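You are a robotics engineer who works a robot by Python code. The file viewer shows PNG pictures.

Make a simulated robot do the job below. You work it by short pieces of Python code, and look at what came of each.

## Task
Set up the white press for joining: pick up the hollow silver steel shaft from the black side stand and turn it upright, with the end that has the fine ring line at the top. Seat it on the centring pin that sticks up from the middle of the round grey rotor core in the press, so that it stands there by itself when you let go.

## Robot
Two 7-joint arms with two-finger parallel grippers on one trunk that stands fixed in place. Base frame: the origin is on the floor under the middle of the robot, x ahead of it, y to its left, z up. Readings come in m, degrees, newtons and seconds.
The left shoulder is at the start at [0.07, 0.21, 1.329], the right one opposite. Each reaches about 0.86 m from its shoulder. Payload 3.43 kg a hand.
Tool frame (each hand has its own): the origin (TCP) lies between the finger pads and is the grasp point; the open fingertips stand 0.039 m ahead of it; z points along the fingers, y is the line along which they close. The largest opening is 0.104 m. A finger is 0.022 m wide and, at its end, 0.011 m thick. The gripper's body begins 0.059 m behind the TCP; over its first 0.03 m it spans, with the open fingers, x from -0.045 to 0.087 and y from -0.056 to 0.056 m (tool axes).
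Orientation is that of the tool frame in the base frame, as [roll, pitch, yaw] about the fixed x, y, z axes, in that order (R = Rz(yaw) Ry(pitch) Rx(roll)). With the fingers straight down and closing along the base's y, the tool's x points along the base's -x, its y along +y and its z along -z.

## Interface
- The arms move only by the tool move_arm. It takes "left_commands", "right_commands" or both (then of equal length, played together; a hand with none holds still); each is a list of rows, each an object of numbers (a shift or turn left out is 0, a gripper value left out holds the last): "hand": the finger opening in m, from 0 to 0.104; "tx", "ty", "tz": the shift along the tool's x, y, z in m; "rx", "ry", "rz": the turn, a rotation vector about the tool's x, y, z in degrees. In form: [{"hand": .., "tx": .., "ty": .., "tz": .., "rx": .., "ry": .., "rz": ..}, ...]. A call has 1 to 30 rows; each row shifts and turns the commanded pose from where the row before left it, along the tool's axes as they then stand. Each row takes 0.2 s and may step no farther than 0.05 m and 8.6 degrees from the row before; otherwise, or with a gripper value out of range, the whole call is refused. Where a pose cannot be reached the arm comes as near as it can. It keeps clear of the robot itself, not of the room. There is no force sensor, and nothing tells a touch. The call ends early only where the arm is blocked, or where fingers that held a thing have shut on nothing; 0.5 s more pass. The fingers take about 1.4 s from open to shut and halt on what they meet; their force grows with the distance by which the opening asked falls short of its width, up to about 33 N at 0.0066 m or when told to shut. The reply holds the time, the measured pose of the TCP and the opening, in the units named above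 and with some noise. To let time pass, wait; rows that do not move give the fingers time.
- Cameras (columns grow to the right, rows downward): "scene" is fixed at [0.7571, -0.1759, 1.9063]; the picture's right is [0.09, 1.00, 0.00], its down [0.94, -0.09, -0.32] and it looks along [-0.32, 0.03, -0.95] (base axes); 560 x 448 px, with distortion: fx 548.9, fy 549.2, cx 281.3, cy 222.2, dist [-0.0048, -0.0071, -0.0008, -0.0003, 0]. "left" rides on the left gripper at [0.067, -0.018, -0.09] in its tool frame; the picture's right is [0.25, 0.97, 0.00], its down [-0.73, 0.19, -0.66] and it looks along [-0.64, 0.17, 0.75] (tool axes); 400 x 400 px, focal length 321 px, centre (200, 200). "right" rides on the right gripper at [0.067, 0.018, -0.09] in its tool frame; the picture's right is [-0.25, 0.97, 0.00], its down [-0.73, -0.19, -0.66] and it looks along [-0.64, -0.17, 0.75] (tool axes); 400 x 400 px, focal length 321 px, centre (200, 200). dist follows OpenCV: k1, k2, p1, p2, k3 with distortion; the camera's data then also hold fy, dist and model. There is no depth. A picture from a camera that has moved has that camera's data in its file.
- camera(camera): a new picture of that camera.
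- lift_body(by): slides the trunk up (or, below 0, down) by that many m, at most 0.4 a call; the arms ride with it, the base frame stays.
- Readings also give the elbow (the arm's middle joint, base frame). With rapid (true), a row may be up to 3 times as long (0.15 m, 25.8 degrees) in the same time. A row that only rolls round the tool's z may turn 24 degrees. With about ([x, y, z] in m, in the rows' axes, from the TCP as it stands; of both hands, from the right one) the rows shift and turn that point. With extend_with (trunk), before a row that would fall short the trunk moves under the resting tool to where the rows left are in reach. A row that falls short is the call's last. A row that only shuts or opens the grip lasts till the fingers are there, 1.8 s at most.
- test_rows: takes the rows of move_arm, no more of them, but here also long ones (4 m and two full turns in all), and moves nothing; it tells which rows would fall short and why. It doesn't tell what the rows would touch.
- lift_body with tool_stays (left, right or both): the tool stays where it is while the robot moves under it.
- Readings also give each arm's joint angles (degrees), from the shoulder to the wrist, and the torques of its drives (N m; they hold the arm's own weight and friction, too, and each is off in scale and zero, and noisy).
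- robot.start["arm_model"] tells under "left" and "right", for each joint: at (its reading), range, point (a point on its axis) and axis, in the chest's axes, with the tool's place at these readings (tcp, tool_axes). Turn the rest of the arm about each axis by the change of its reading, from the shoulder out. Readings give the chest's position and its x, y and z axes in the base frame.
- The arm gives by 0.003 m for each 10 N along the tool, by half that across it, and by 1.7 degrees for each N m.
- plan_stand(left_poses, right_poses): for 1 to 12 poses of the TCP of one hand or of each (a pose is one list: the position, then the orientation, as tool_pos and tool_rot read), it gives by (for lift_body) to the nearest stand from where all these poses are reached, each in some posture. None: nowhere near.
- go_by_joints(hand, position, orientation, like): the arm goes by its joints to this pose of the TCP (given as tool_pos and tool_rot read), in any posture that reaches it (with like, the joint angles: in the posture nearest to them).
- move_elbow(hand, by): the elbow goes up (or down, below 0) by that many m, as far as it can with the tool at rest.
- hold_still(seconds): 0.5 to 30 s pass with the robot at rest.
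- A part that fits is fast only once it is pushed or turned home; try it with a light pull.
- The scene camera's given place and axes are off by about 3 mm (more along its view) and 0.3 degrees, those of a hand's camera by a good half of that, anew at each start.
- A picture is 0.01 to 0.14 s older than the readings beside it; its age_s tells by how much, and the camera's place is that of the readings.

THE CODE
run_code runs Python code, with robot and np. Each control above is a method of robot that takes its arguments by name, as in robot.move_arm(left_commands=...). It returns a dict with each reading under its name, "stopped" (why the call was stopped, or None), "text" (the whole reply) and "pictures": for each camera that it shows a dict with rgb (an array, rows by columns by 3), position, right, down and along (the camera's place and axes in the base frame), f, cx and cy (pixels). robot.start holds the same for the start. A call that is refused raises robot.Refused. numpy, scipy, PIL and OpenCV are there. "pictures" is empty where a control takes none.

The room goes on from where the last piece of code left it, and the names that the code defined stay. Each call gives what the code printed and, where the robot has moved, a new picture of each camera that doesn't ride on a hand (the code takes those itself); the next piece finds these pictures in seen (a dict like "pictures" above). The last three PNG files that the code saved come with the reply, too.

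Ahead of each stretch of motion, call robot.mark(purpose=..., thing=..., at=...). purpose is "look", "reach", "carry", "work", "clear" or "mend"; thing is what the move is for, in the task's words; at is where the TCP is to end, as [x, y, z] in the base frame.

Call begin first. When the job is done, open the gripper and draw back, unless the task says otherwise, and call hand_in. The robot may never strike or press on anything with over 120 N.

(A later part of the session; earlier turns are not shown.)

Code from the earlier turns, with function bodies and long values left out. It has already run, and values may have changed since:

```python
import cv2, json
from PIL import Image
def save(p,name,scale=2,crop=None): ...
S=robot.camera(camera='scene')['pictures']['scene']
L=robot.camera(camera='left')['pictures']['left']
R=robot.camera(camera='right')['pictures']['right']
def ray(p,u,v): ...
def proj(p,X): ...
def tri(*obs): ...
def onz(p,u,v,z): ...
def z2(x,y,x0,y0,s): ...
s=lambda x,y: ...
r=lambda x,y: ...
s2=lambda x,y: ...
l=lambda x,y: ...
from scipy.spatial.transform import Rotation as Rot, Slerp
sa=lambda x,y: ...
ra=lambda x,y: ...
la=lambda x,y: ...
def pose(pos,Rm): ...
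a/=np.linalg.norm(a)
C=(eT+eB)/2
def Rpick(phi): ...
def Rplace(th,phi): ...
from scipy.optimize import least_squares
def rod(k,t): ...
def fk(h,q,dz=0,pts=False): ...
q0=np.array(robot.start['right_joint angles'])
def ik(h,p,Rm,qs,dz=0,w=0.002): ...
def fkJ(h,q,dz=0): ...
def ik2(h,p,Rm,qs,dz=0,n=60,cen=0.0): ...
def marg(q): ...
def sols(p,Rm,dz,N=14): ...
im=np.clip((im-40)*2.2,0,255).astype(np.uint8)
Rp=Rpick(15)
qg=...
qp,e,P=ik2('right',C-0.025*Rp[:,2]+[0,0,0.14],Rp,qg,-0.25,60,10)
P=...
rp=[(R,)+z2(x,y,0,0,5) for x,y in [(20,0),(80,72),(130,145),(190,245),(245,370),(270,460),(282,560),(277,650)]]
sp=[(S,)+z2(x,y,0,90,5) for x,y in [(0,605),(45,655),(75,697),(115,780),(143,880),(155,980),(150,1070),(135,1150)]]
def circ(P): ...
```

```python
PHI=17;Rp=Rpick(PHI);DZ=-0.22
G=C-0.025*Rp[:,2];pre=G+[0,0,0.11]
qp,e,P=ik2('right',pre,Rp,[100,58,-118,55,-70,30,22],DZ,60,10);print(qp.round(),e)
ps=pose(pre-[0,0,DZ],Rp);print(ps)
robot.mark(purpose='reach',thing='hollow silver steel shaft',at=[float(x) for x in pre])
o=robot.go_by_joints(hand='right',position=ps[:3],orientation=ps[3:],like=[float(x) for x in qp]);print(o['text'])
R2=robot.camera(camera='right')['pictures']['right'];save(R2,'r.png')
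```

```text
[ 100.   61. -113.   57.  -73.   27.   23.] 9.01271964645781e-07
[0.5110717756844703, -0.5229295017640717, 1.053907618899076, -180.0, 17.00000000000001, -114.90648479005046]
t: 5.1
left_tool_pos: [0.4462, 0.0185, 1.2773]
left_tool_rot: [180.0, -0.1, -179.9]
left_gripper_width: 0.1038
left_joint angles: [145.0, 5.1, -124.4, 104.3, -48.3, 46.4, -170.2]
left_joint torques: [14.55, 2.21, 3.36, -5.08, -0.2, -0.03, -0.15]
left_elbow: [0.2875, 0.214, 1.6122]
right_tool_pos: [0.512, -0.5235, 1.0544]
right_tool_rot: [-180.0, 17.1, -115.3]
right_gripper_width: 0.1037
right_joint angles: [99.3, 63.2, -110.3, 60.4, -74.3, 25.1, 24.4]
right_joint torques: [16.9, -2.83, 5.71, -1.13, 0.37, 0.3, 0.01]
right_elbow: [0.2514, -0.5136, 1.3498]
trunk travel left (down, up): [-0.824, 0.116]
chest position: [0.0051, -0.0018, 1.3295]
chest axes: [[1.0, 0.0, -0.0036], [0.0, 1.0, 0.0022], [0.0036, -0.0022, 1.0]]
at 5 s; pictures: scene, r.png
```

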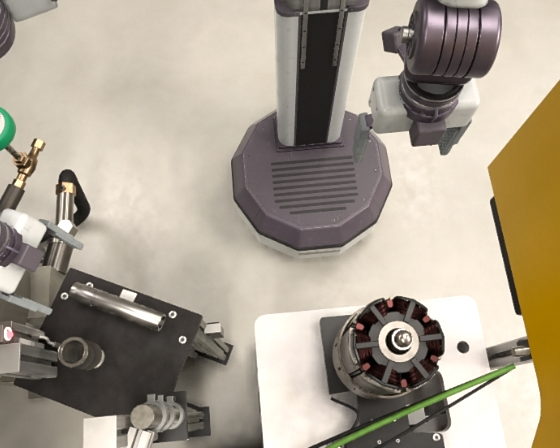

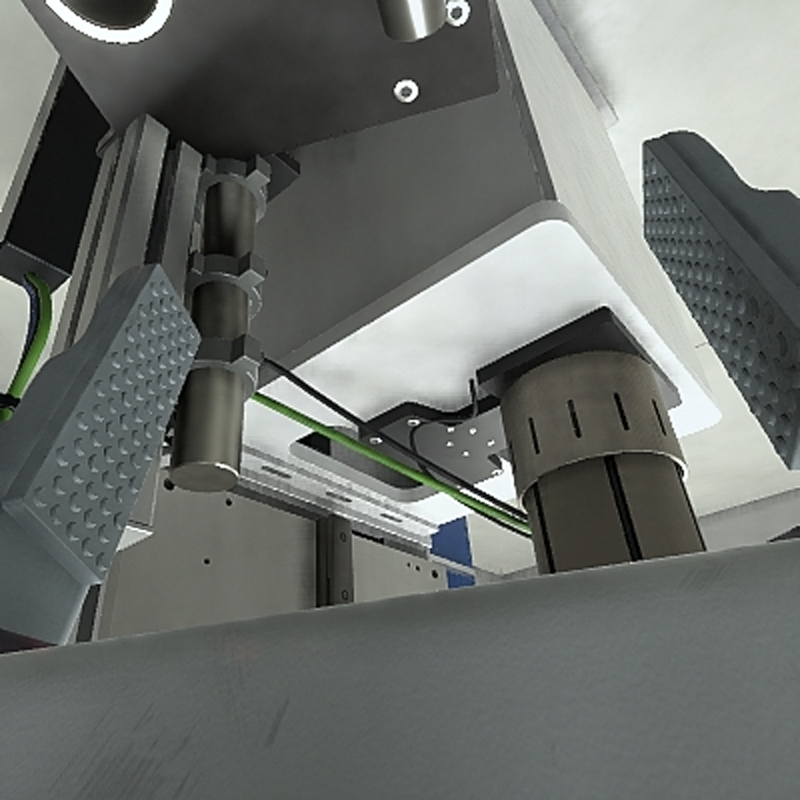

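```python
o=robot.lift_body(by=DZ);print(o['text'])
R3=robot.camera(camera='right')['pictures']['right'];save(R3,'r.png',3)
L3=robot.camera(camera='left')['pictures']['left'];save(L3,'l.png',2)
```

```text
t: 8.4
left_tool_pos: [0.4462, 0.0183, 1.0592]
left_tool_rot: [180.0, -0.1, -179.9]
left_gripper_width: 0.1038
left_joint angles: [145.2, 5.0, -124.4, 104.0, -48.5, 46.7, -170.4]
left_joint torques: [14.25, 2.34, 3.07, -4.61, -0.08, -0.19, -0.09]
left_elbow: [0.2867, 0.2157, 1.3908]
right_tool_pos: [0.5107, -0.5228, 0.8337]
right_tool_rot: [-180.0, 17.1, -115.3]
right_gripper_width: 0.1037
right_joint angles: [99.6, 63.2, -110.4, 60.4, -74.4, 25.2, 24.5]
right_joint torques: [16.1, -3.61, 5.9, -0.96, 0.5, 0.31, 0.02]
right_elbow: [0.2543, -0.5112, 1.132]
trunk travel left (down, up): [-0.604, 0.336]
chest position: [0.0037, -0.0036, 1.1075]
chest axes: [[1.0, 0.0, -0.0035], [0.0, 1.0, 0.0022], [0.0035, -0.0022, 1.0]]
at 8 s; pictures: scene, r.png, l.png
```

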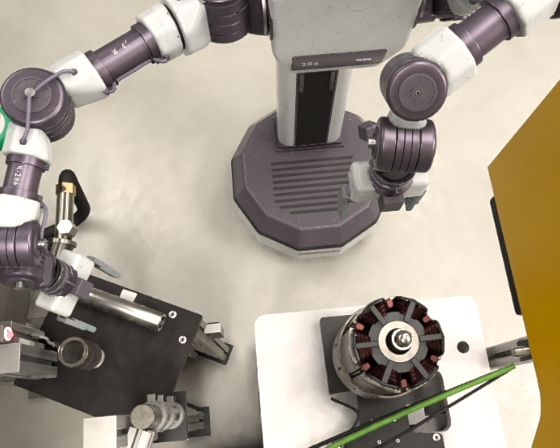

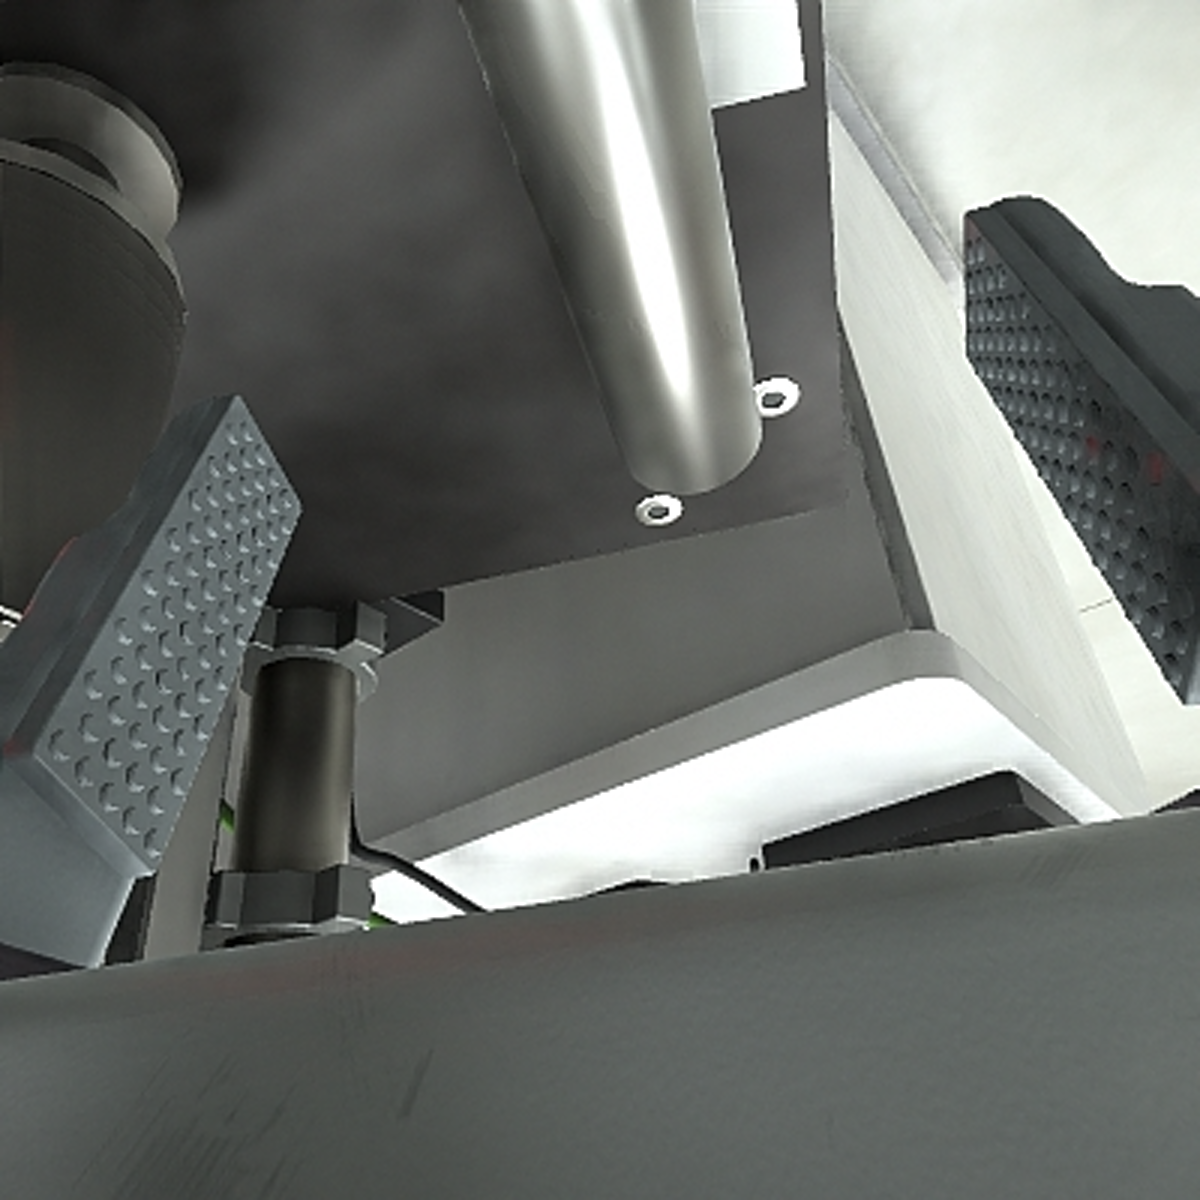

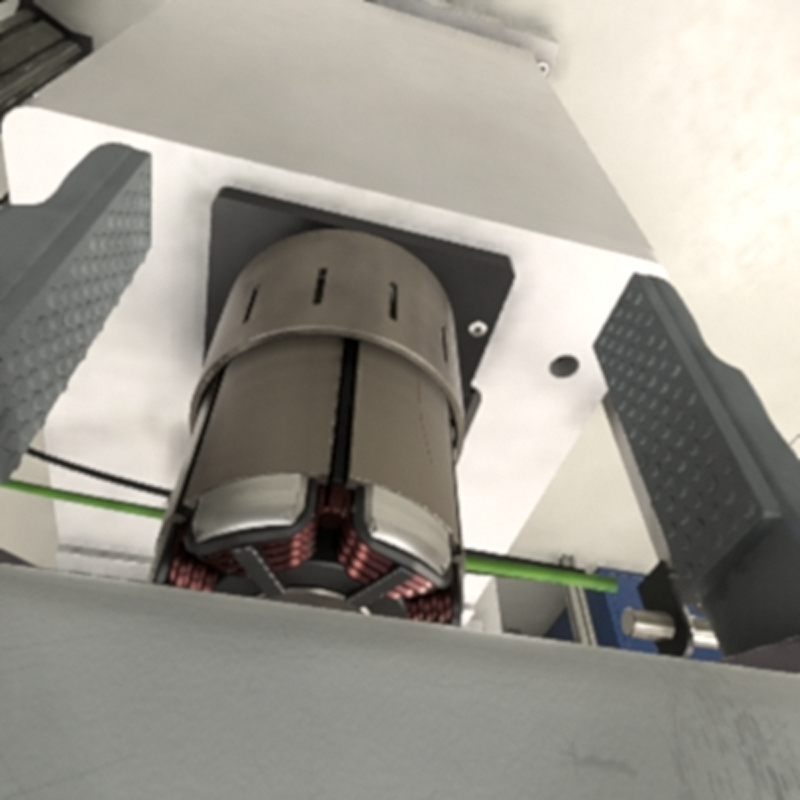

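```python
np.set_printoptions(precision=4)
r3=lambda x,y:(R3,)+z2(x,y,0,0,3)
r2=lambda x,y:(R2,)+z2(x,y,0,0,2)
print('s3',*tri(r3(774,397),r2(456,12),r(1032,273)));print('s3',*tri(r3(774,397),r2(456,12),r(1032,273),s(941,436)))
print('s4',*tri(r3(659,510),r2(406,91),(R,219,106.3)));print('s4',*tri(r3(659,510),r2(406,91),(R,219,106.3),s(1021,638)))
print('wh',*tri(r3(806,85),r(686,143),s(658,267)))
def T(o,h='right'): return np.array(o[h+'_tool_pos']),Rot.from_euler('xyz',o[h+'_tool_rot'],degrees=True).as_matrix()
p3,Rt3=T(o)
for x in (-.011,.011):
  for y in (-.052,.052): print(x,y,(proj(R3,p3+Rt3@[x,y,0.039])+.5)*3-.5)
print(Rt3.T@(R3['position']-p3),Rt3.T@R3['right'],Rt3.T@R3['down'],Rt3.T@R3['along'])
sil=[r3(459,0),r3(516,160),r3(567,300),r3(628,465),r3(695,10),r3(711,108),r3(738,280),r3(762,420),
 r(200,176),r(500,222),r(900,298),r(200,333),r(500,388),r(900,455),s(400,252),s(750,383),s(400,415),s(750,546)]
def ld(o_,c,ax):
    o0,d=ray(*o_);n=np.cross(d,ax);return abs((c-o0)@n)/np.linalg.norm(n)
nrm=np.cross(a,[0,0,1])
def f(v):
    c=C+v[0]*nrm+[0,0,v[1]];ax=a+v[2]*nrm;ax/=np.linalg.norm(ax)
    return [(ld(o_,c,ax)-v[3])/np.linalg.norm(o_[0]['position']-c) for o_ in sil]
rr=least_squares(f,[0,0,0,0.019]);print(rr.x,np.degrees(rr.x[2]),rr.fun*321)
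```

```text
s3 [ 0.5354 -0.3933  0.7005] [0.0006, 0.0012, 0.0017]
s3 [ 0.5377 -0.3938  0.6988] [0.0022, 0.0021, 0.0033, 0.0064]
s4 [ 0.5922 -0.3732  0.7003] [0.0007, 0.0009, 0.0014]
s4 [ 0.5948 -0.3736  0.6985] [0.0021, 0.0023, 0.003, 0.0062]
wh [ 0.484  -0.4716  0.6966] [0.003, 0.0036, 0.0053]
-0.011 -0.052 [[305.5867 515.151 ]]
-0.011 0.052 [[958.4402 369.8455]]
0.011 -0.052 [[239.9524 399.3195]]
0.011 0.052 [[956.1511 222.5093]]
[ 0.0671  0.0179 -0.0893] [-0.2501  0.9682 -0.0023] [-0.7294 -0.1899 -0.6573] [-0.6369 -0.1628  0.7536]
[-0.0062  0.0127 -0.0032  0.0203] -0.18165376480755202 [-0.296   0.038   0.0478 -0.3079  0.5445  0.4799 -0.0502  0.1892 -0.7438 -0.1268 -0.8811 -0.5645  0.0271  0.1232 -1.8264 -2.1008  1.8604  2.0351]
at 8 s; pictures: none, as the robot has not moved
```

```python
def avgpic(cam,n=6):
    ps=[robot.camera(camera=cam) for _ in range(n)]
    pp=[x['pictures'][cam] for x in ps];p=dict(pp[0])
    p['rgb']=np.mean([x['rgb'] for x in pp],0).round().astype(np.uint8)
    for k in ('position','right','down','along'): p[k]=np.mean([x[k] for x in pp],0)
    p['cam']=cam
    return p,ps
R3a,ps_=avgpic('right');print(ps_[0].keys());print(np.std([x['pictures']['right']['position'] for x in ps_],0),R3a['position']-R3['position'],R3a['along']-R3['along'])
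L3a,_=avgpic('left');S3a,_=avgpic('scene')
for k in ('position','right','down','along','rgb'): R3[k]=R3a[k];L3[k]=L3a[k]
for p in (R,R2,R3): p['cam']='right'
for p in (L,L3): p['cam']='left'
S['cam']='scene'
save(S3a,'s.png',8,(30,235,200,360));save(R2,'r.png',3);save(L3,'l.png',3)
```

```text
dict_keys(['stopped', 'text', 'taken', 'pictures'])
[0. 0. 0.] [0. 0. 0.] [-0. -0.  0.]
at 8 s; pictures: s.png, r.png, l.png
```

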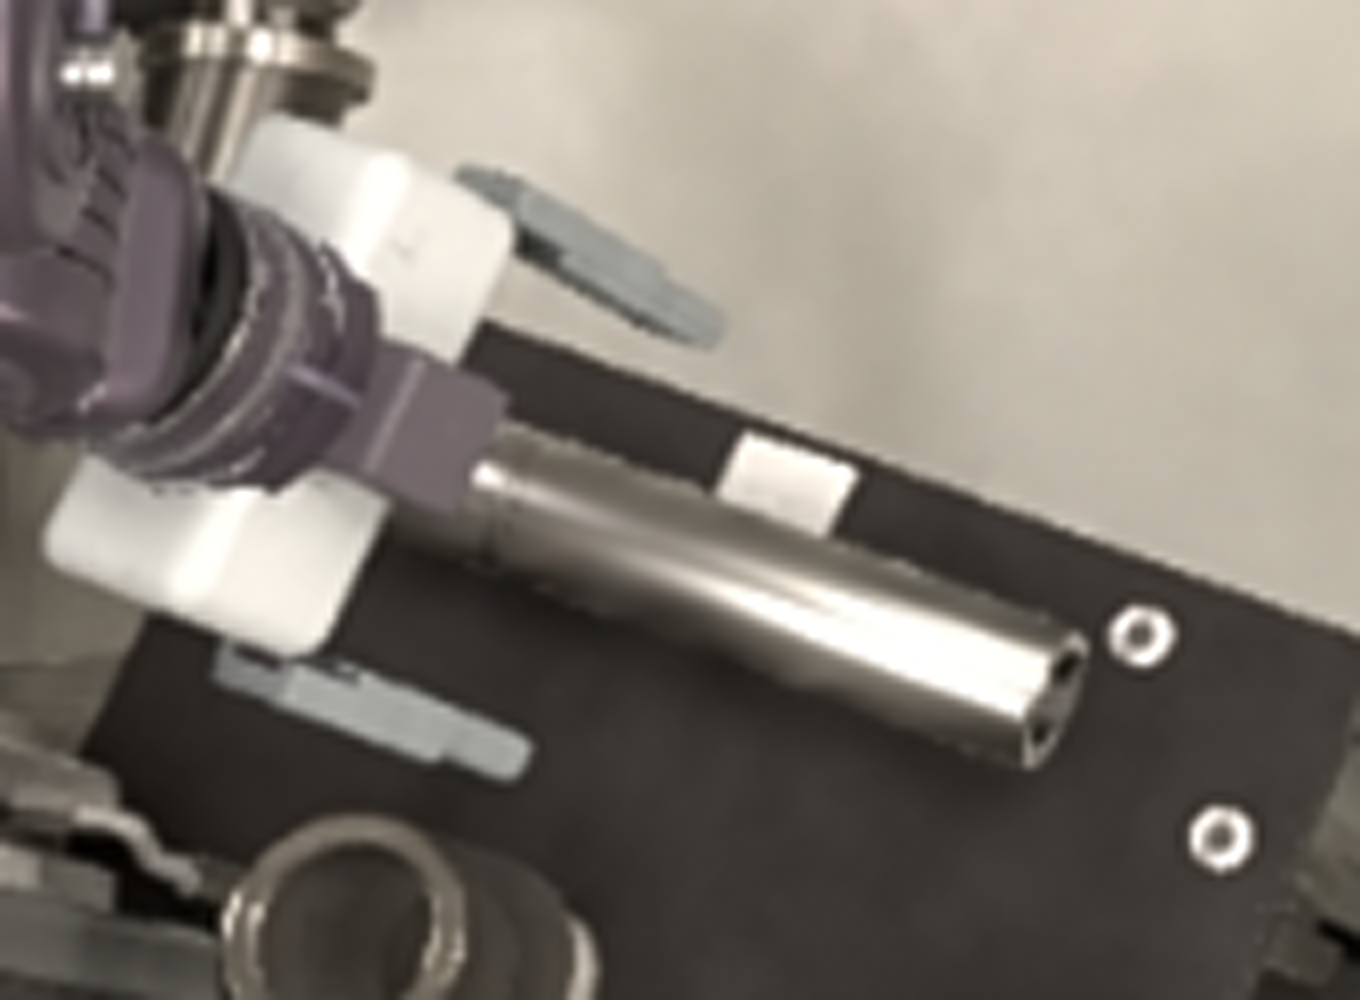

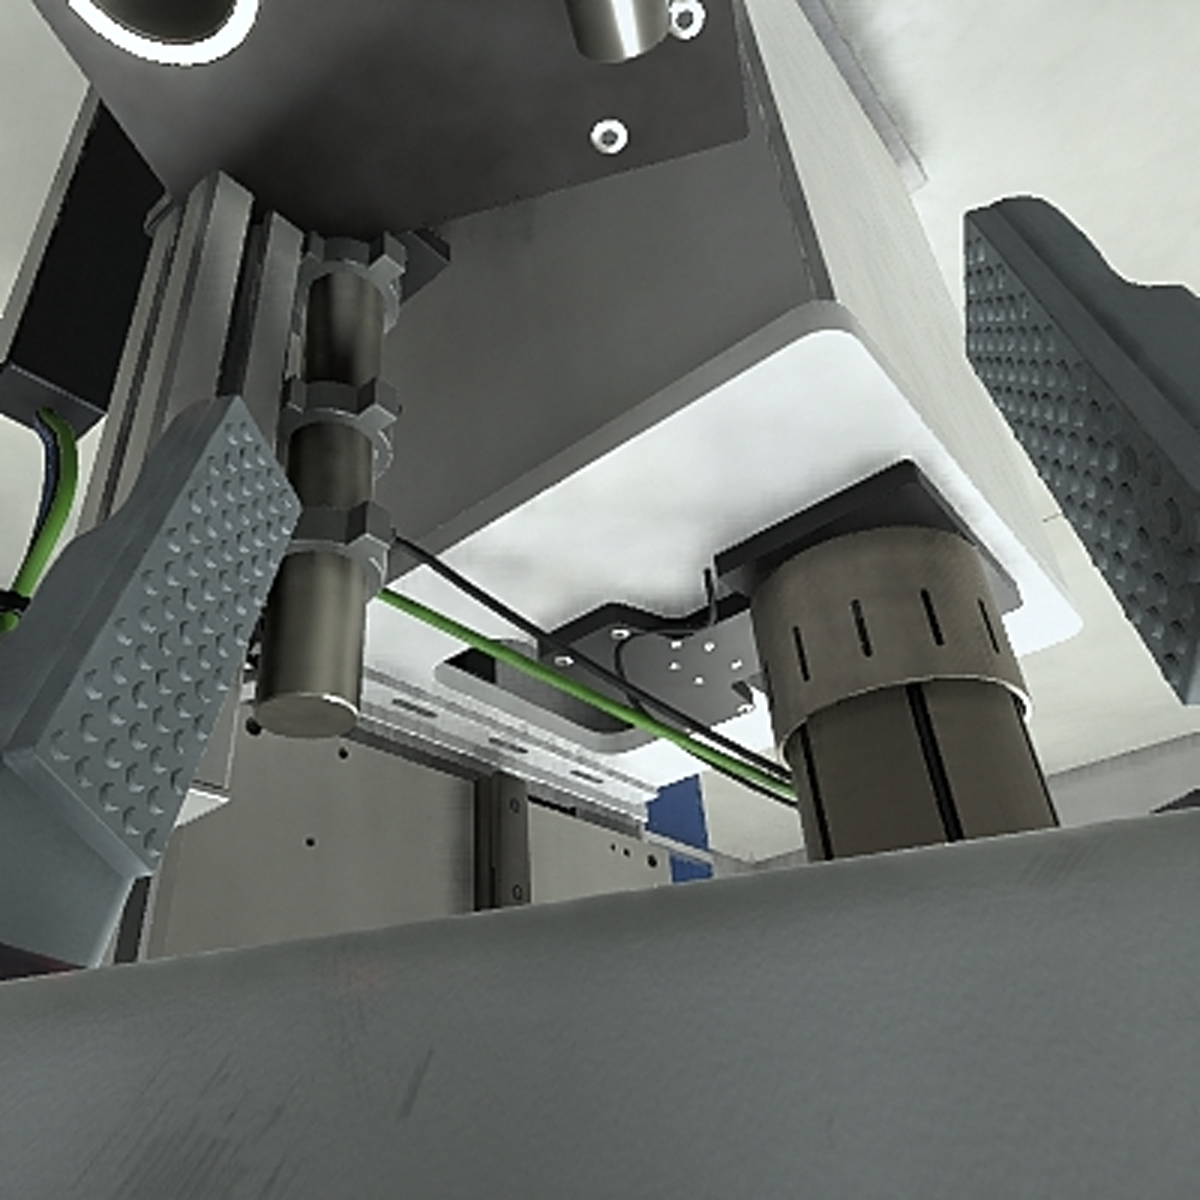

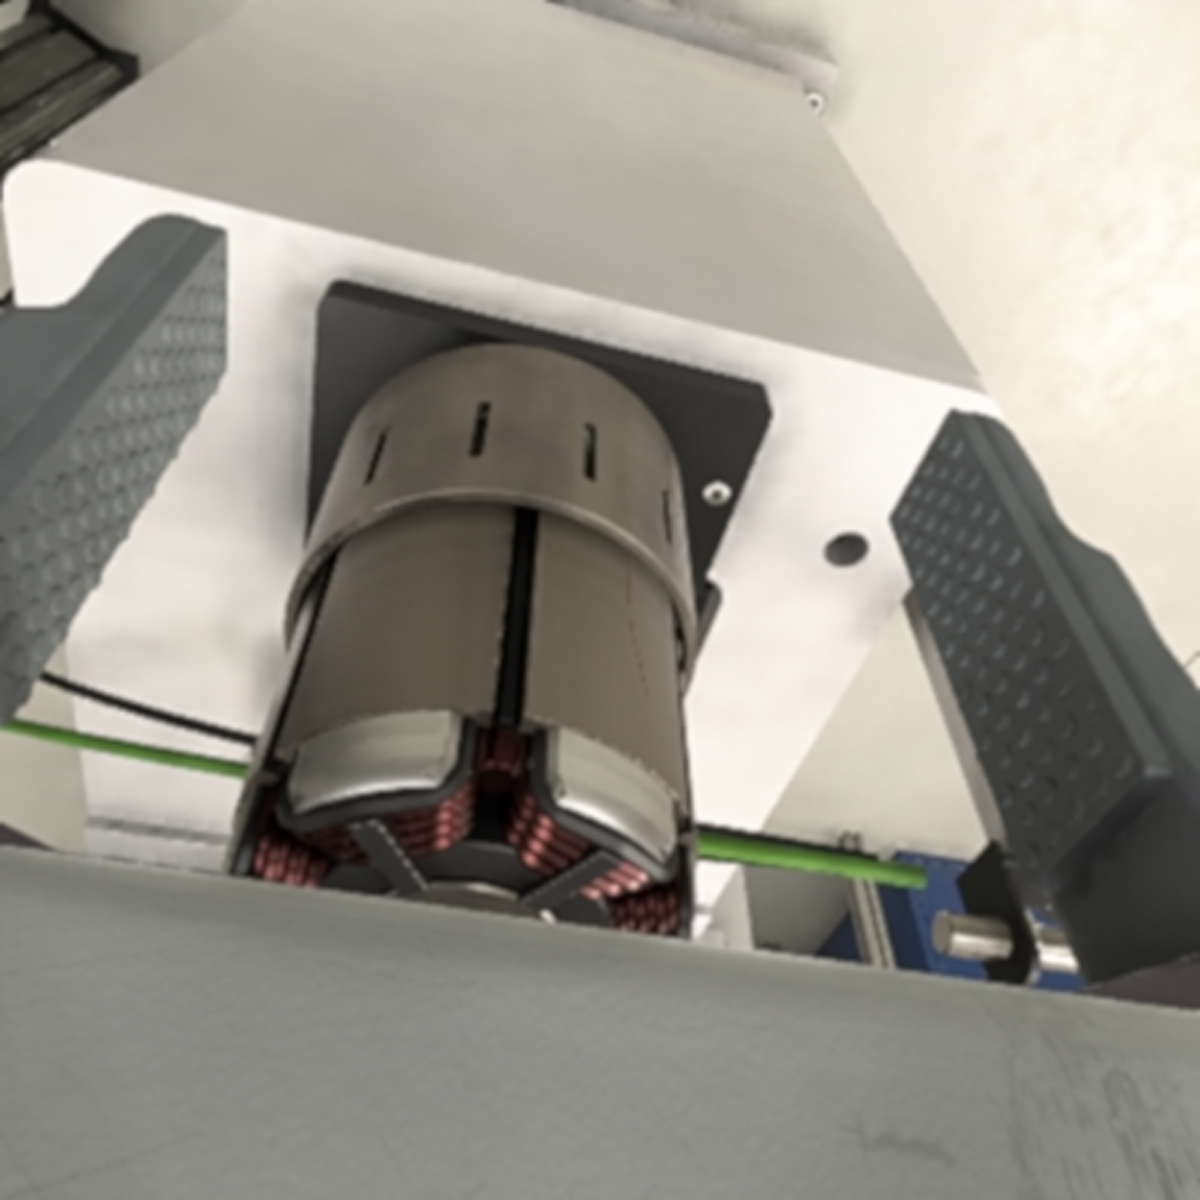

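```python
r23=lambda x,y:(R2,)+z2(x,y,0,0,3)
l3=lambda x,y:(L3,)+z2(x,y,0,0,3)
s3=lambda x,y:(S,)+z2(x,y,30,235,8)
pics=[S,R,R2,R3,L,L3]
for i,p in enumerate(pics): p['id']=i
F={'s1':[s(76,289),r(89,269)],'s2':[s(276,204),r(250,147)],
 's3':[r3(774,397),r23(685,18),r(1032,273),s(941,436)],'s4':[r3(659,510),r23(609,136),(R,219,106.3),s(1021,638)],
 'corner':[s(124,63),r(8,8)],'wh1':[s(543,231),r(550,127)],'wh2':[r3(806,85),r(686,143),s(658,267)],
 'tube':[sa(182,881),ra(265,329)],'sens':[sa(357,1041),ra(455,478),r23(308,715)],
 'hub':[s2(551,492),l(478,545)],'spL':[s2(210,530),l(88,490)],'spR':[s2(893,450),l(855,620)],
 'spUL':[s2(338,213),l(330,233),l3(364,824)],'spUR':[s2(665,178),l(740,315),l3(609,856)],
 'hole':[sa(1158,868),la(526,244),l3(846,549)],'pscrew':[la(459,207),l3(716,493)],'fscrew':[la(523,36),l3(814,102)],
 'green':[sa(1286,916),la(558,385),l3(925,878)],
 'bh1':[la(97,461),ra(612,520),r23(254,727)],'bh2':[la(164,470),ra(673,509),r23(343,753)],'bh3':[la(126,516),r23(310,842)],'bh4':[la(471,524),r23(652,861)],
 'slot1':[l3(376,456),r23(933,617),la(295,167)],'slot2':[l3(480,429),r23(990,625),la(345,154)]}
pL3,RtL3=T(o,'left');pL0,RtL0=T(robot.start,'left');pR0,RtR0=T(robot.start)
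KN=[(p3+Rt3@[-.011,-.052,.039],r3(302,507),2),(p3+Rt3@[.011,-.052,.039],r3(237,395),2),(p3+Rt3@[-.011,.052,.039],r3(968,358),2),(p3+Rt3@[.011,.052,.039],r3(966,213),2),
 (pL3+RtL3@[-.011,-.052,.039],l3(227,365),2),(pL3+RtL3@[.011,-.052,.039],l3(227,231),2),(pL3+RtL3@[-.011,.052,.039],l3(890,520),2),(pL3+RtL3@[.011,.052,.039],l3(951,409),2)]
def adj(p,v):
    M=np.stack([p['right'],p['down'],p['along']],1);U,_,Vt=np.linalg.svd(M);M=U@Vt
    M2=M@Rot.from_rotvec(v[3:6]).as_matrix();q=dict(p);q['position']=p['position']+M@v[:3]
    q['right'],q['down'],q['along']=M2.T;q['cx']=p['cx']-.5;q['cy']=p['cy']-.5;return q
cams=['scene','right','left']
def BA(F,KN,pics):
    names=list(F);X0=np.array([tri(*F[n])[0] for n in names]);n=len(pics)
    sig=np.r_[[.003,.003,.006]+[np.radians(.3)]*3,([.0017,.0017,.003]+[np.radians(.17)]*3)*2,([.0006]*3+[np.radians(.06)]*3)*n]
    k=len(sig)
    def un(v):
        w=(v[:k]*sig).reshape(-1,6);return w,[adj(p,w[cams.index(p['cam'])]+w[3+i]) for i,p in enumerate(pics)],dict(zip(names,v[k:].reshape(-1,3)))
    def f(v):
        w,P,X=un(v);e=list(v[:k])
        for nm in names:
            for ob in F[nm]: e+=list((proj(P[ob[0]['id']],X[nm])[0]-ob[1:])/0.5)
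        for Xk,ob,sg in KN: e+=list((proj(P[ob[0]['id']],Xk)[0]-ob[1:])/sg)
        e+=[(X[nm][2]-X['s3'][2])/0.0005 for nm in ('s1','s2','s4')]+[(X[nm][2]-X['spL'][2])/0.0005 for nm in ('spR','spUL','spUR')]
        return np.array(e)
    rr=least_squares(f,np.r_[np.zeros(k),X0.ravel()],loss='soft_l1',x_scale='jac',max_nfev=25)
    return un(rr.x)+(rr,k)
w,PA,X,rr,k=BA(F,KN,pics)
print(np.c_[w[:,:3]*1000,np.degrees(w[:,3:])].round(2));print(rr.fun[k:].round(1))
for nm in X: print(nm,X[nm])
A_=lambda ob:(PA[ob[0]['id']],)+tuple(ob[1:])
def f(v):
    c=C+v[0]*nrm+[0,0,v[1]];ax=a+v[2]*nrm;ax/=np.linalg.norm(ax)
    return [(ld(A_(o_),c,ax)-v[3])/np.linalg.norm(o_[0]['position']-c) for o_ in sil]
rc=least_squares(f,[0,0.015,0,0.019]);print(rc.x,np.degrees(rc.x[2]),rc.fun*321)
print(tri(A_(s(150,240)),A_(r(148,246))),tri(A_(s(853,502)),A_(r(975,390))))
```

```text
[[ 3.02 -1.17  2.55  0.25  0.01  0.05]
 [-0.55  0.39  2.13 -0.    0.06  0.03]
 [ 0.33 -0.64  0.49 -0.04  0.    0.15]
 [ 0.08 -0.03  0.02  0.   -0.   -0.  ]
 [ 0.67  0.16  0.24 -0.01  0.06 -0.01]
 [-0.58 -0.14 -0.13  0.02 -0.04  0.01]
 [-0.1   0.03 -0.04 -0.   -0.    0.  ]
 [-0.11 -0.29 -0.36  0.01  0.    0.02]
 [ 0.15  0.2   0.39 -0.01 -0.   -0.  ]]
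[-0.1 -0.6  0.2  0.5 -0.3 -0.1  0.3 -0.1 -0.1  0.2 -0.  -0.6  0.5  0.2  0.3 -0.3 -0.1 -0.   0.1 -0.  -0.1  0.1  0.3 -0.2 -0.2  0.3 -0.3 -0.4  0.1
 -0.1 -0.1  0.1  0.3 -0.2  0.2  1.1  0.1  0.6 -0.1 -0.1  0.1 -0.  -0.1 -0.5  1.   0.1 -0.4 -0.1  0.1 -0.  -0.1 -0.   0.5  0.9 -0.2 -1.5  0.8 -0.5
 -1.   0.2 -0.2  0.3  1.  -0.1 -0.3 -0.1 -0.  -0.2 -0.5 -0.2  0.3  0.4 -0.7  0.2  0.5 -0.1  0.1  0.2 -0.3  0.   0.2 -0.   0.4 -0.2 -0.3  0.2 -0.3
 -0.2  0.9  1.3 -0.3 -0.4 -0.1  0.2 -0.  -0.4 -0.   0.1  0.   0.8 -0.4 -0.6  0.2  0.1  0.  -0.  -0.   0.  -0.2  0.6  0.4 -0.6 -0.  -0.3 -0.2  0.4
  0.1 -0.   0.4  0.1 -0.7  0.6 -0.4 -1.3  0.2  0.5 -0.1 -0.5 -0.4  0.6 -0.3 -0.3  0.5  2.1  0.6 -0.  -0.9 -0.1 -0.3 -0.8 -0.1 -0.   0.  -0.2  0.2
 -0.3]
s1 [ 0.4739 -0.6294  0.7   ]
s2 [ 0.4556 -0.5748  0.7001]
s3 [ 0.5374 -0.3913  0.7001]
s4 [ 0.5942 -0.3715  0.7001]
corner [ 0.4103 -0.6194  0.6964]
wh1 [ 0.4703 -0.5001  0.7001]
wh2 [ 0.4839 -0.4686  0.6992]
tube [ 0.6153 -0.5636  0.8215]
sens [ 0.7457 -0.4     0.9498]
hub [0.6688 0.0302 0.9851]
spL [ 0.6708 -0.041   0.9877]
spR [0.6669 0.102  0.9876]
spUL [ 0.6082 -0.0058  0.9878]
spUR [0.6069 0.064  0.9876]
hole [0.6688 0.2228 0.7175]
pscrew [0.6393 0.133  0.7353]
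fscrew [0.5851 0.2951 0.0255]
green [0.7233 0.2498 0.892 ]
bh1 [ 1.068  -0.227   0.7872]
bh2 [ 1.0686 -0.1427  0.7842]
bh3 [ 1.0693 -0.1669  0.8642]
bh4 [1.0691 0.2867 0.7903]
slot1 [ 0.6085 -0.0325  0.8109]
slot2 [0.5855 0.0069 0.8109]
[-0.0062  0.0191 -0.0028  0.0196] -0.15934793210069456 [-0.0263  0.2289  0.1504 -0.3505  0.1441  0.136  -0.2613  0.1216 -0.3198  0.3112 -0.4202 -0.5377  0.041   0.1212  0.0976 -0.192   0.2304  0.4189]
(array([ 0.4669, -0.6035,  0.7178]), [0.0007, 0.0007]) (array([ 0.5565, -0.4124,  0.7179]), [0.0001, 0.0001])
at 8 s; pictures: none, as the robot has not moved
```

```python
a2=a+rc.x[2]*nrm;a2/=np.linalg.norm(a2)
C2=C+rc.x[0]*nrm+[0,0,rc.x[1]];C2=C2+a2*((np.array([0.5117,-0.508,0.719])-C2)@a2)
a=a2;Rp=Rpick(PHI)
G=C2-0.002*a-0.0265*Rp[:,2]
def rows(p0,R0,poses,hands=None):
    out=[]
    for i,(p,Rm) in enumerate(poses):
        t=R0.T@(p-p0);rv=np.degrees(Rot.from_matrix(R0.T@Rm).as_rotvec())
        d=dict(zip(['tx','ty','tz','rx','ry','rz'],map(float,np.r_[t,rv])))
        if hands is not None and hands[i] is not None: d['hand']=float(hands[i])
        out.append(d);p0,R0=p,Rm
    return out
def rint(R0,R1,s_): return R0@Rot.from_rotvec(Rot.from_matrix(R0.T@R1).as_rotvec()*s_).as_matrix()
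sm=lambda s_:(lambda x:x*x*(3-2*x))(np.clip(s_,0,1))
p0,R0=T(o);N=9;P_=[]
for i in range(1,N+1):
    u=i/N;p=p0+(G-p0)*np.array([sm(u/0.65),sm(u/0.65),sm(u)]);P_.append((p,rint(R0,Rp,sm(u/0.65))))
rw=rows(p0,R0,P_,[0.066]*N)
tr=robot.test_rows(right_commands=rw);print(tr['text'],G)
```

```text
every row is in reach [ 0.5071 -0.5166  0.7444]
at 8 s; pictures: scene
```

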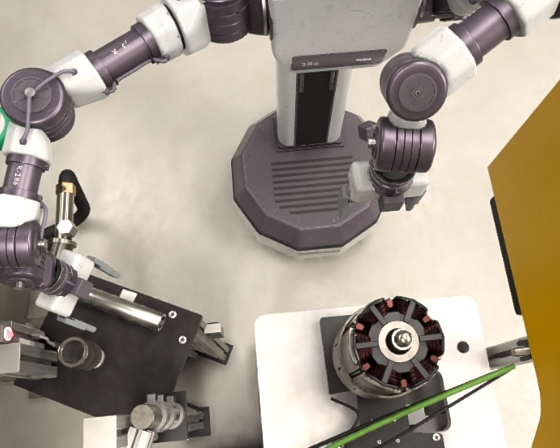

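```python
robot.mark(purpose='reach',thing='hollow silver steel shaft',at=[float(x) for x in G])
o=robot.move_arm(right_commands=rw);print(o['text'],o['pictures'].keys())
R4=robot.camera(camera='right')['pictures']['right'];R4['cam']='right';save(R4,'r.png',3);o4=o
S4=robot.camera(camera='scene')['pictures']['scene'];save(S4,'s.png',8,(30,235,200,360))
```

```text
t: 11.6
left_tool_pos: [0.4456, 0.0176, 1.0581]
left_tool_rot: [180.0, -0.1, -179.9]
left_gripper_width: 0.1038
left_joint angles: [145.1, 5.0, -124.4, 104.0, -48.5, 46.7, -170.4]
left_joint torques: [14.62, 2.45, 3.51, -5.01, -0.21, -0.02, -0.06]
left_elbow: [0.2884, 0.2144, 1.39]
right_tool_pos: [0.5069, -0.5161, 0.7435]
right_tool_rot: [179.9, 17.1, -114.7]
right_gripper_width: 0.066
right_joint angles: [85.4, 61.9, -108.2, 58.8, -62.1, 25.0, 25.8]
right_joint torques: [17.54, 0.71, 5.24, -1.19, 0.37, 0.23, -0.05]
right_elbow: [0.2595, -0.509, 1.0837]
right joints allow a turn about the tool's z of: [160.0, -210.0]
trunk travel left (down, up): [-0.604, 0.336]
chest position: [0.0039, -0.0037, 1.1075]
chest axes: [[1.0, 0.0, -0.0037], [0.0, 1.0, 0.0022], [0.0037, -0.0022, 1.0]] dict_keys([])
at 12 s; pictures: scene, r.png, s.png
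```

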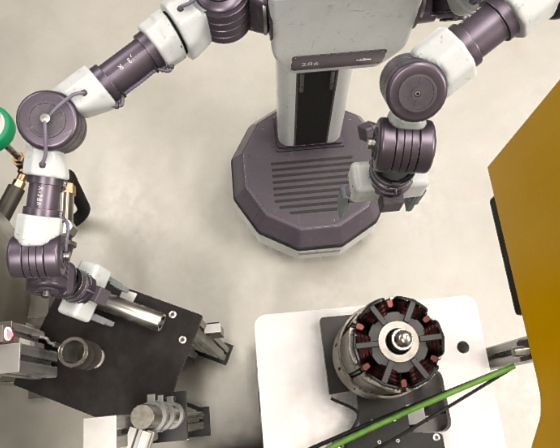

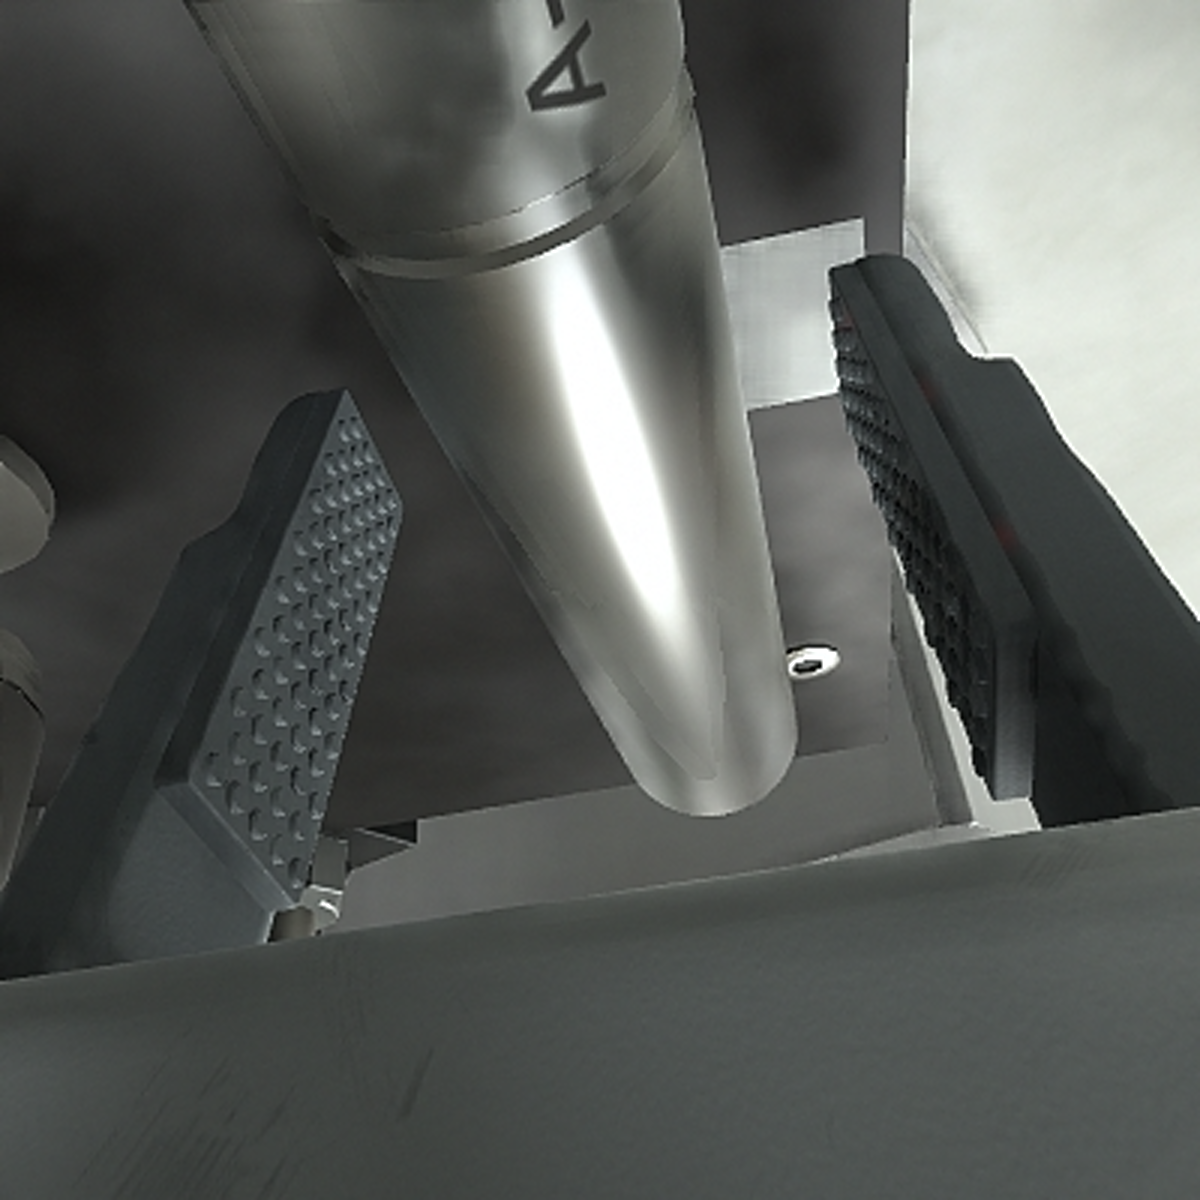

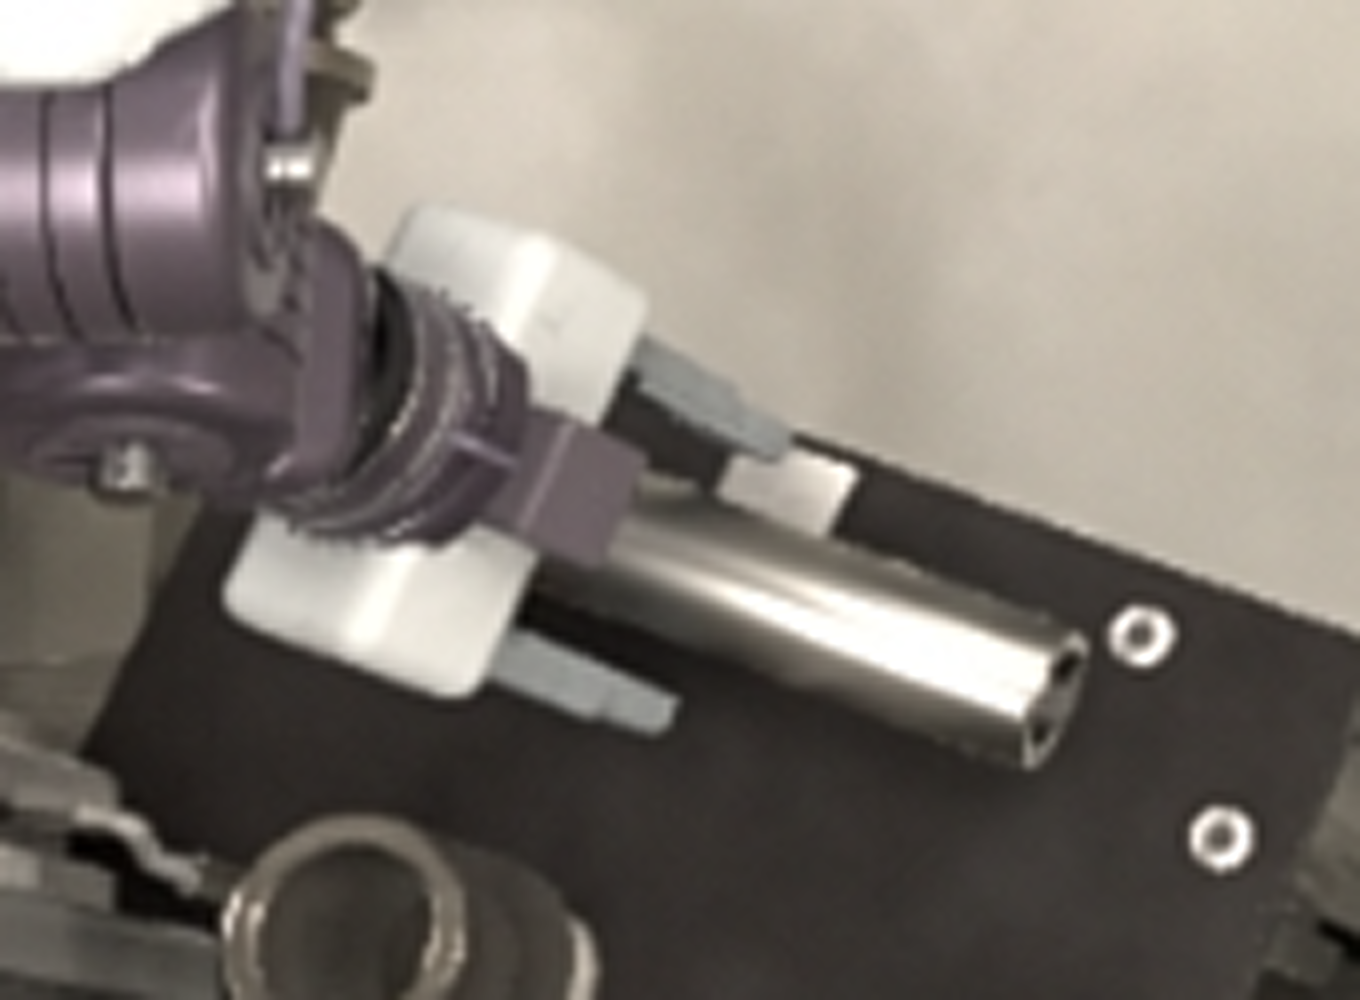

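```python
o=robot.move_arm(right_commands=[{'hand':0.0}]);print(o['text'])
R5=robot.camera(camera='right')['pictures']['right'];R5['cam']='right';o5=o
def cal(p,cam): return adj(p,w[cams.index(cam)])
def ring(c,ax,r_,n=60):
    u=np.cross(ax,[0.3,0.5,0.8]);u/=np.linalg.norm(u);v=np.cross(ax,u);t=np.linspace(0,2*np.pi,n)
    return c+r_*(np.outer(np.cos(t),u)+np.outer(np.sin(t),v))
def over(p,curves,name,sc=3,crop=None):
    im=p['rgb'];x0=y0=0
    if crop: im=im[crop[1]:crop[3],crop[0]:crop[2]];x0,y0=crop[:2]
    im=cv2.resize(im,None,fx=sc,fy=sc,interpolation=cv2.INTER_CUBIC)
    cols=[(255,0,0),(0,255,0),(0,160,255),(255,255,0),(255,0,255)]
    for i,cv in enumerate(curves):
        for u in (proj(p,cv)-[x0,y0]+.5)*sc-.5: cv2.circle(im,tuple(np.round(u).astype(int).tolist()),1,cols[i%5],-1)
    Image.fromarray(im).save(name)
over(cal(R5,'right'),[ring(C2+a*t,a,0.0196) for t in (0.1055,0.05,0,-0.05)],'r.png')
```

```text
t: 13.1
left_tool_pos: [0.4457, 0.0177, 1.0576]
left_tool_rot: [180.0, -0.1, -179.9]
left_gripper_width: 0.1038
left_joint angles: [145.0, 5.0, -124.4, 104.0, -48.4, 46.6, -170.4]
left_joint torques: [14.38, 2.62, 3.15, -5.08, -0.17, -0.08, -0.07]
left_elbow: [0.2877, 0.2153, 1.3914]
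right_tool_pos: [0.5072, -0.516, 0.7436]
right_tool_rot: [180.0, 16.9, -114.5]
right_gripper_width: 0.04
right_joint angles: [85.5, 61.9, -108.1, 59.0, -62.2, 24.6, 25.8]
right_joint torques: [18.37, 0.99, 6.22, -1.51, 0.77, 0.43, -0.01]
right_elbow: [0.2595, -0.509, 1.0837]
right joints allow a turn about the tool's z of: [160.0, -210.0]
trunk travel left (down, up): [-0.604, 0.336]
chest position: [0.004, -0.0037, 1.1075]
chest axes: [[1.0, 0.0, -0.0038], [0.0, 1.0, 0.0023], [0.0038, -0.0023, 1.0]]
at 13 s; pictures: scene, r.png
```

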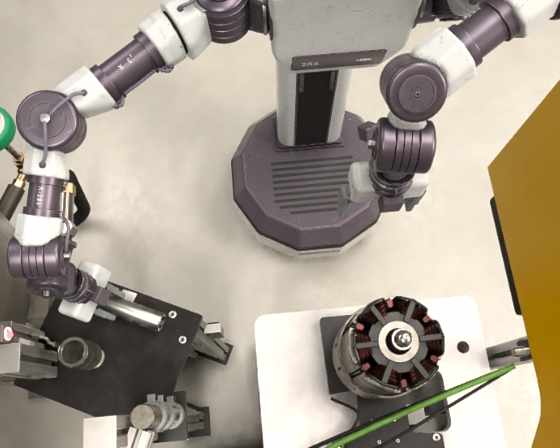

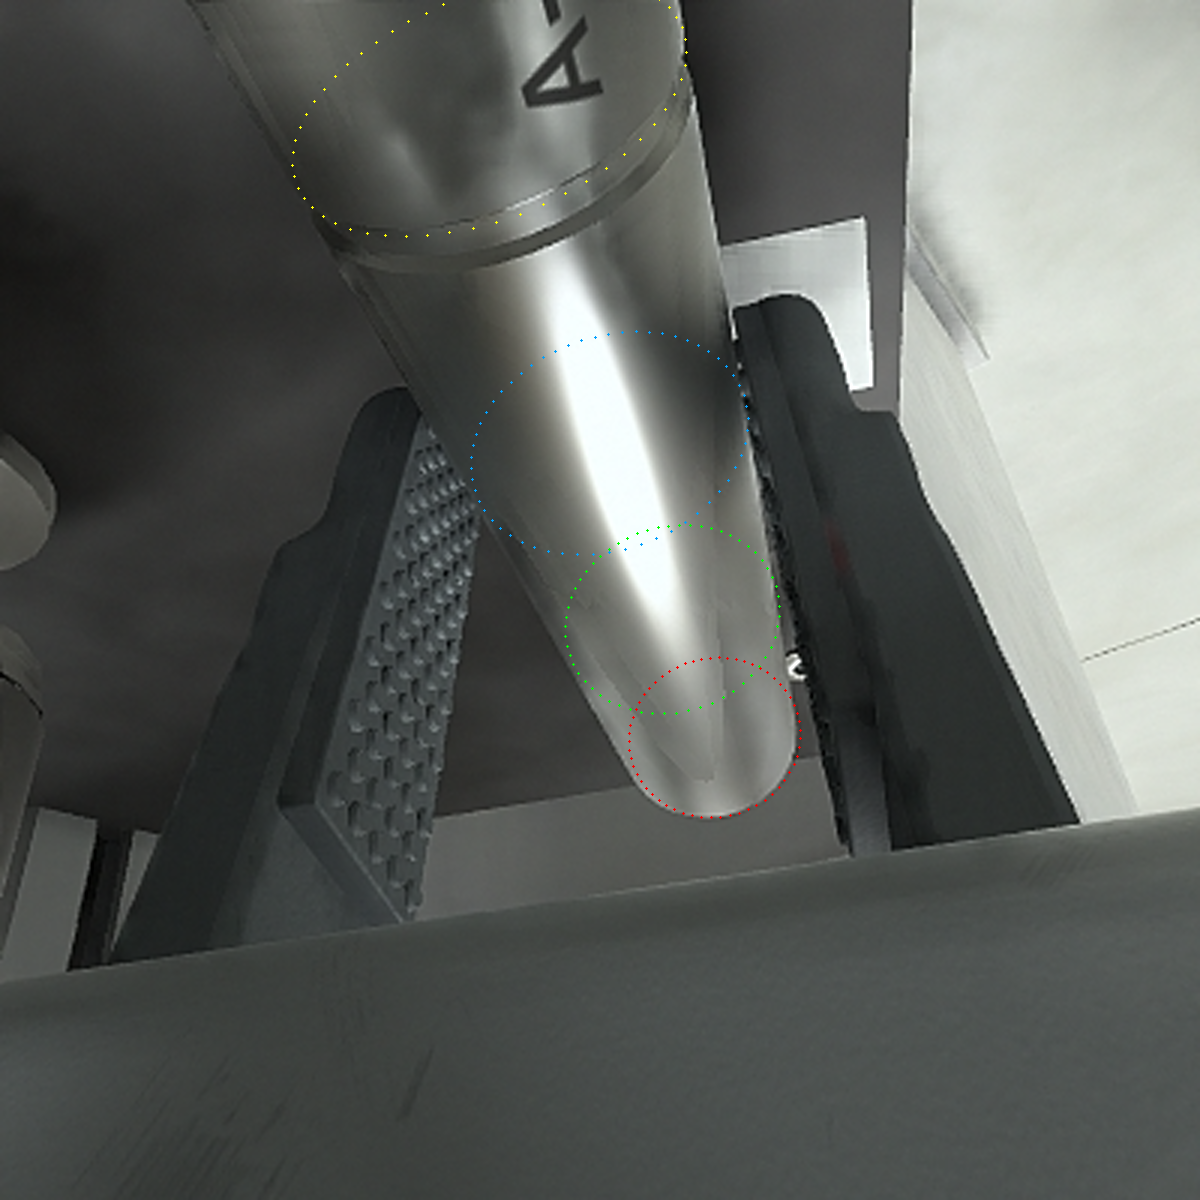

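```python
robot.mark(purpose='carry',thing='hollow silver steel shaft',at=[float(x) for x in G+[0,0,0.18]])
o=robot.lift_body(by=0.18);print(o['text'])
R6=robot.camera(camera='right')['pictures']['right'];R6['cam']='right';o6=o
p5,Rt5=T(o5);ct=Rt5.T@(C2-p5);at_=Rt5.T@a;print(ct,at_)
p6,Rt6=T(o6)
over(cal(R6,'right'),[ring(p6+Rt6@(ct+at_*t),Rt6@at_,0.0196) for t in (0.1055,0.05,0,-0.05)],'r.png')
L6,_=avgpic('left');save(L6,'l.png',10,(120,150,220,250))
S6,_=avgpic('scene');save(S6,'s.png',16,(370,312,430,372))
```

```text
t: 15.8
left_tool_pos: [0.4476, 0.0152, 1.2365]
left_tool_rot: [179.8, -0.1, -180.0]
left_gripper_width: 0.1038
left_joint angles: [145.1, 5.2, -124.3, 104.4, -48.4, 46.4, -170.2]
left_joint torques: [15.34, 2.81, 3.79, -4.79, -0.23, 0.05, -0.12]
left_elbow: [0.2892, 0.2167, 1.5728]
right_tool_pos: [0.5081, -0.5181, 0.9243]
right_tool_rot: [180.0, 16.9, -114.5]
right_gripper_width: 0.04
right_joint angles: [86.3, 62.2, -109.6, 60.0, -61.2, 24.7, 26.8]
right_joint torques: [21.17, 1.6, 8.22, -0.94, 0.74, 0.72, 0.07]
right_elbow: [0.2611, -0.5103, 1.2619]
trunk travel left (down, up): [-0.784, 0.156]
chest position: [0.0067, -0.0036, 1.288]
chest axes: [[1.0, 0.0, -0.0049], [0.0, 1.0, 0.0035], [0.0049, -0.0035, 1.0]]
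[-0.0016 -0.0002  0.0261] [-0.9568 -0.0043  0.2907]
at 16 s; pictures: scene, r.png, l.png, s.png
```

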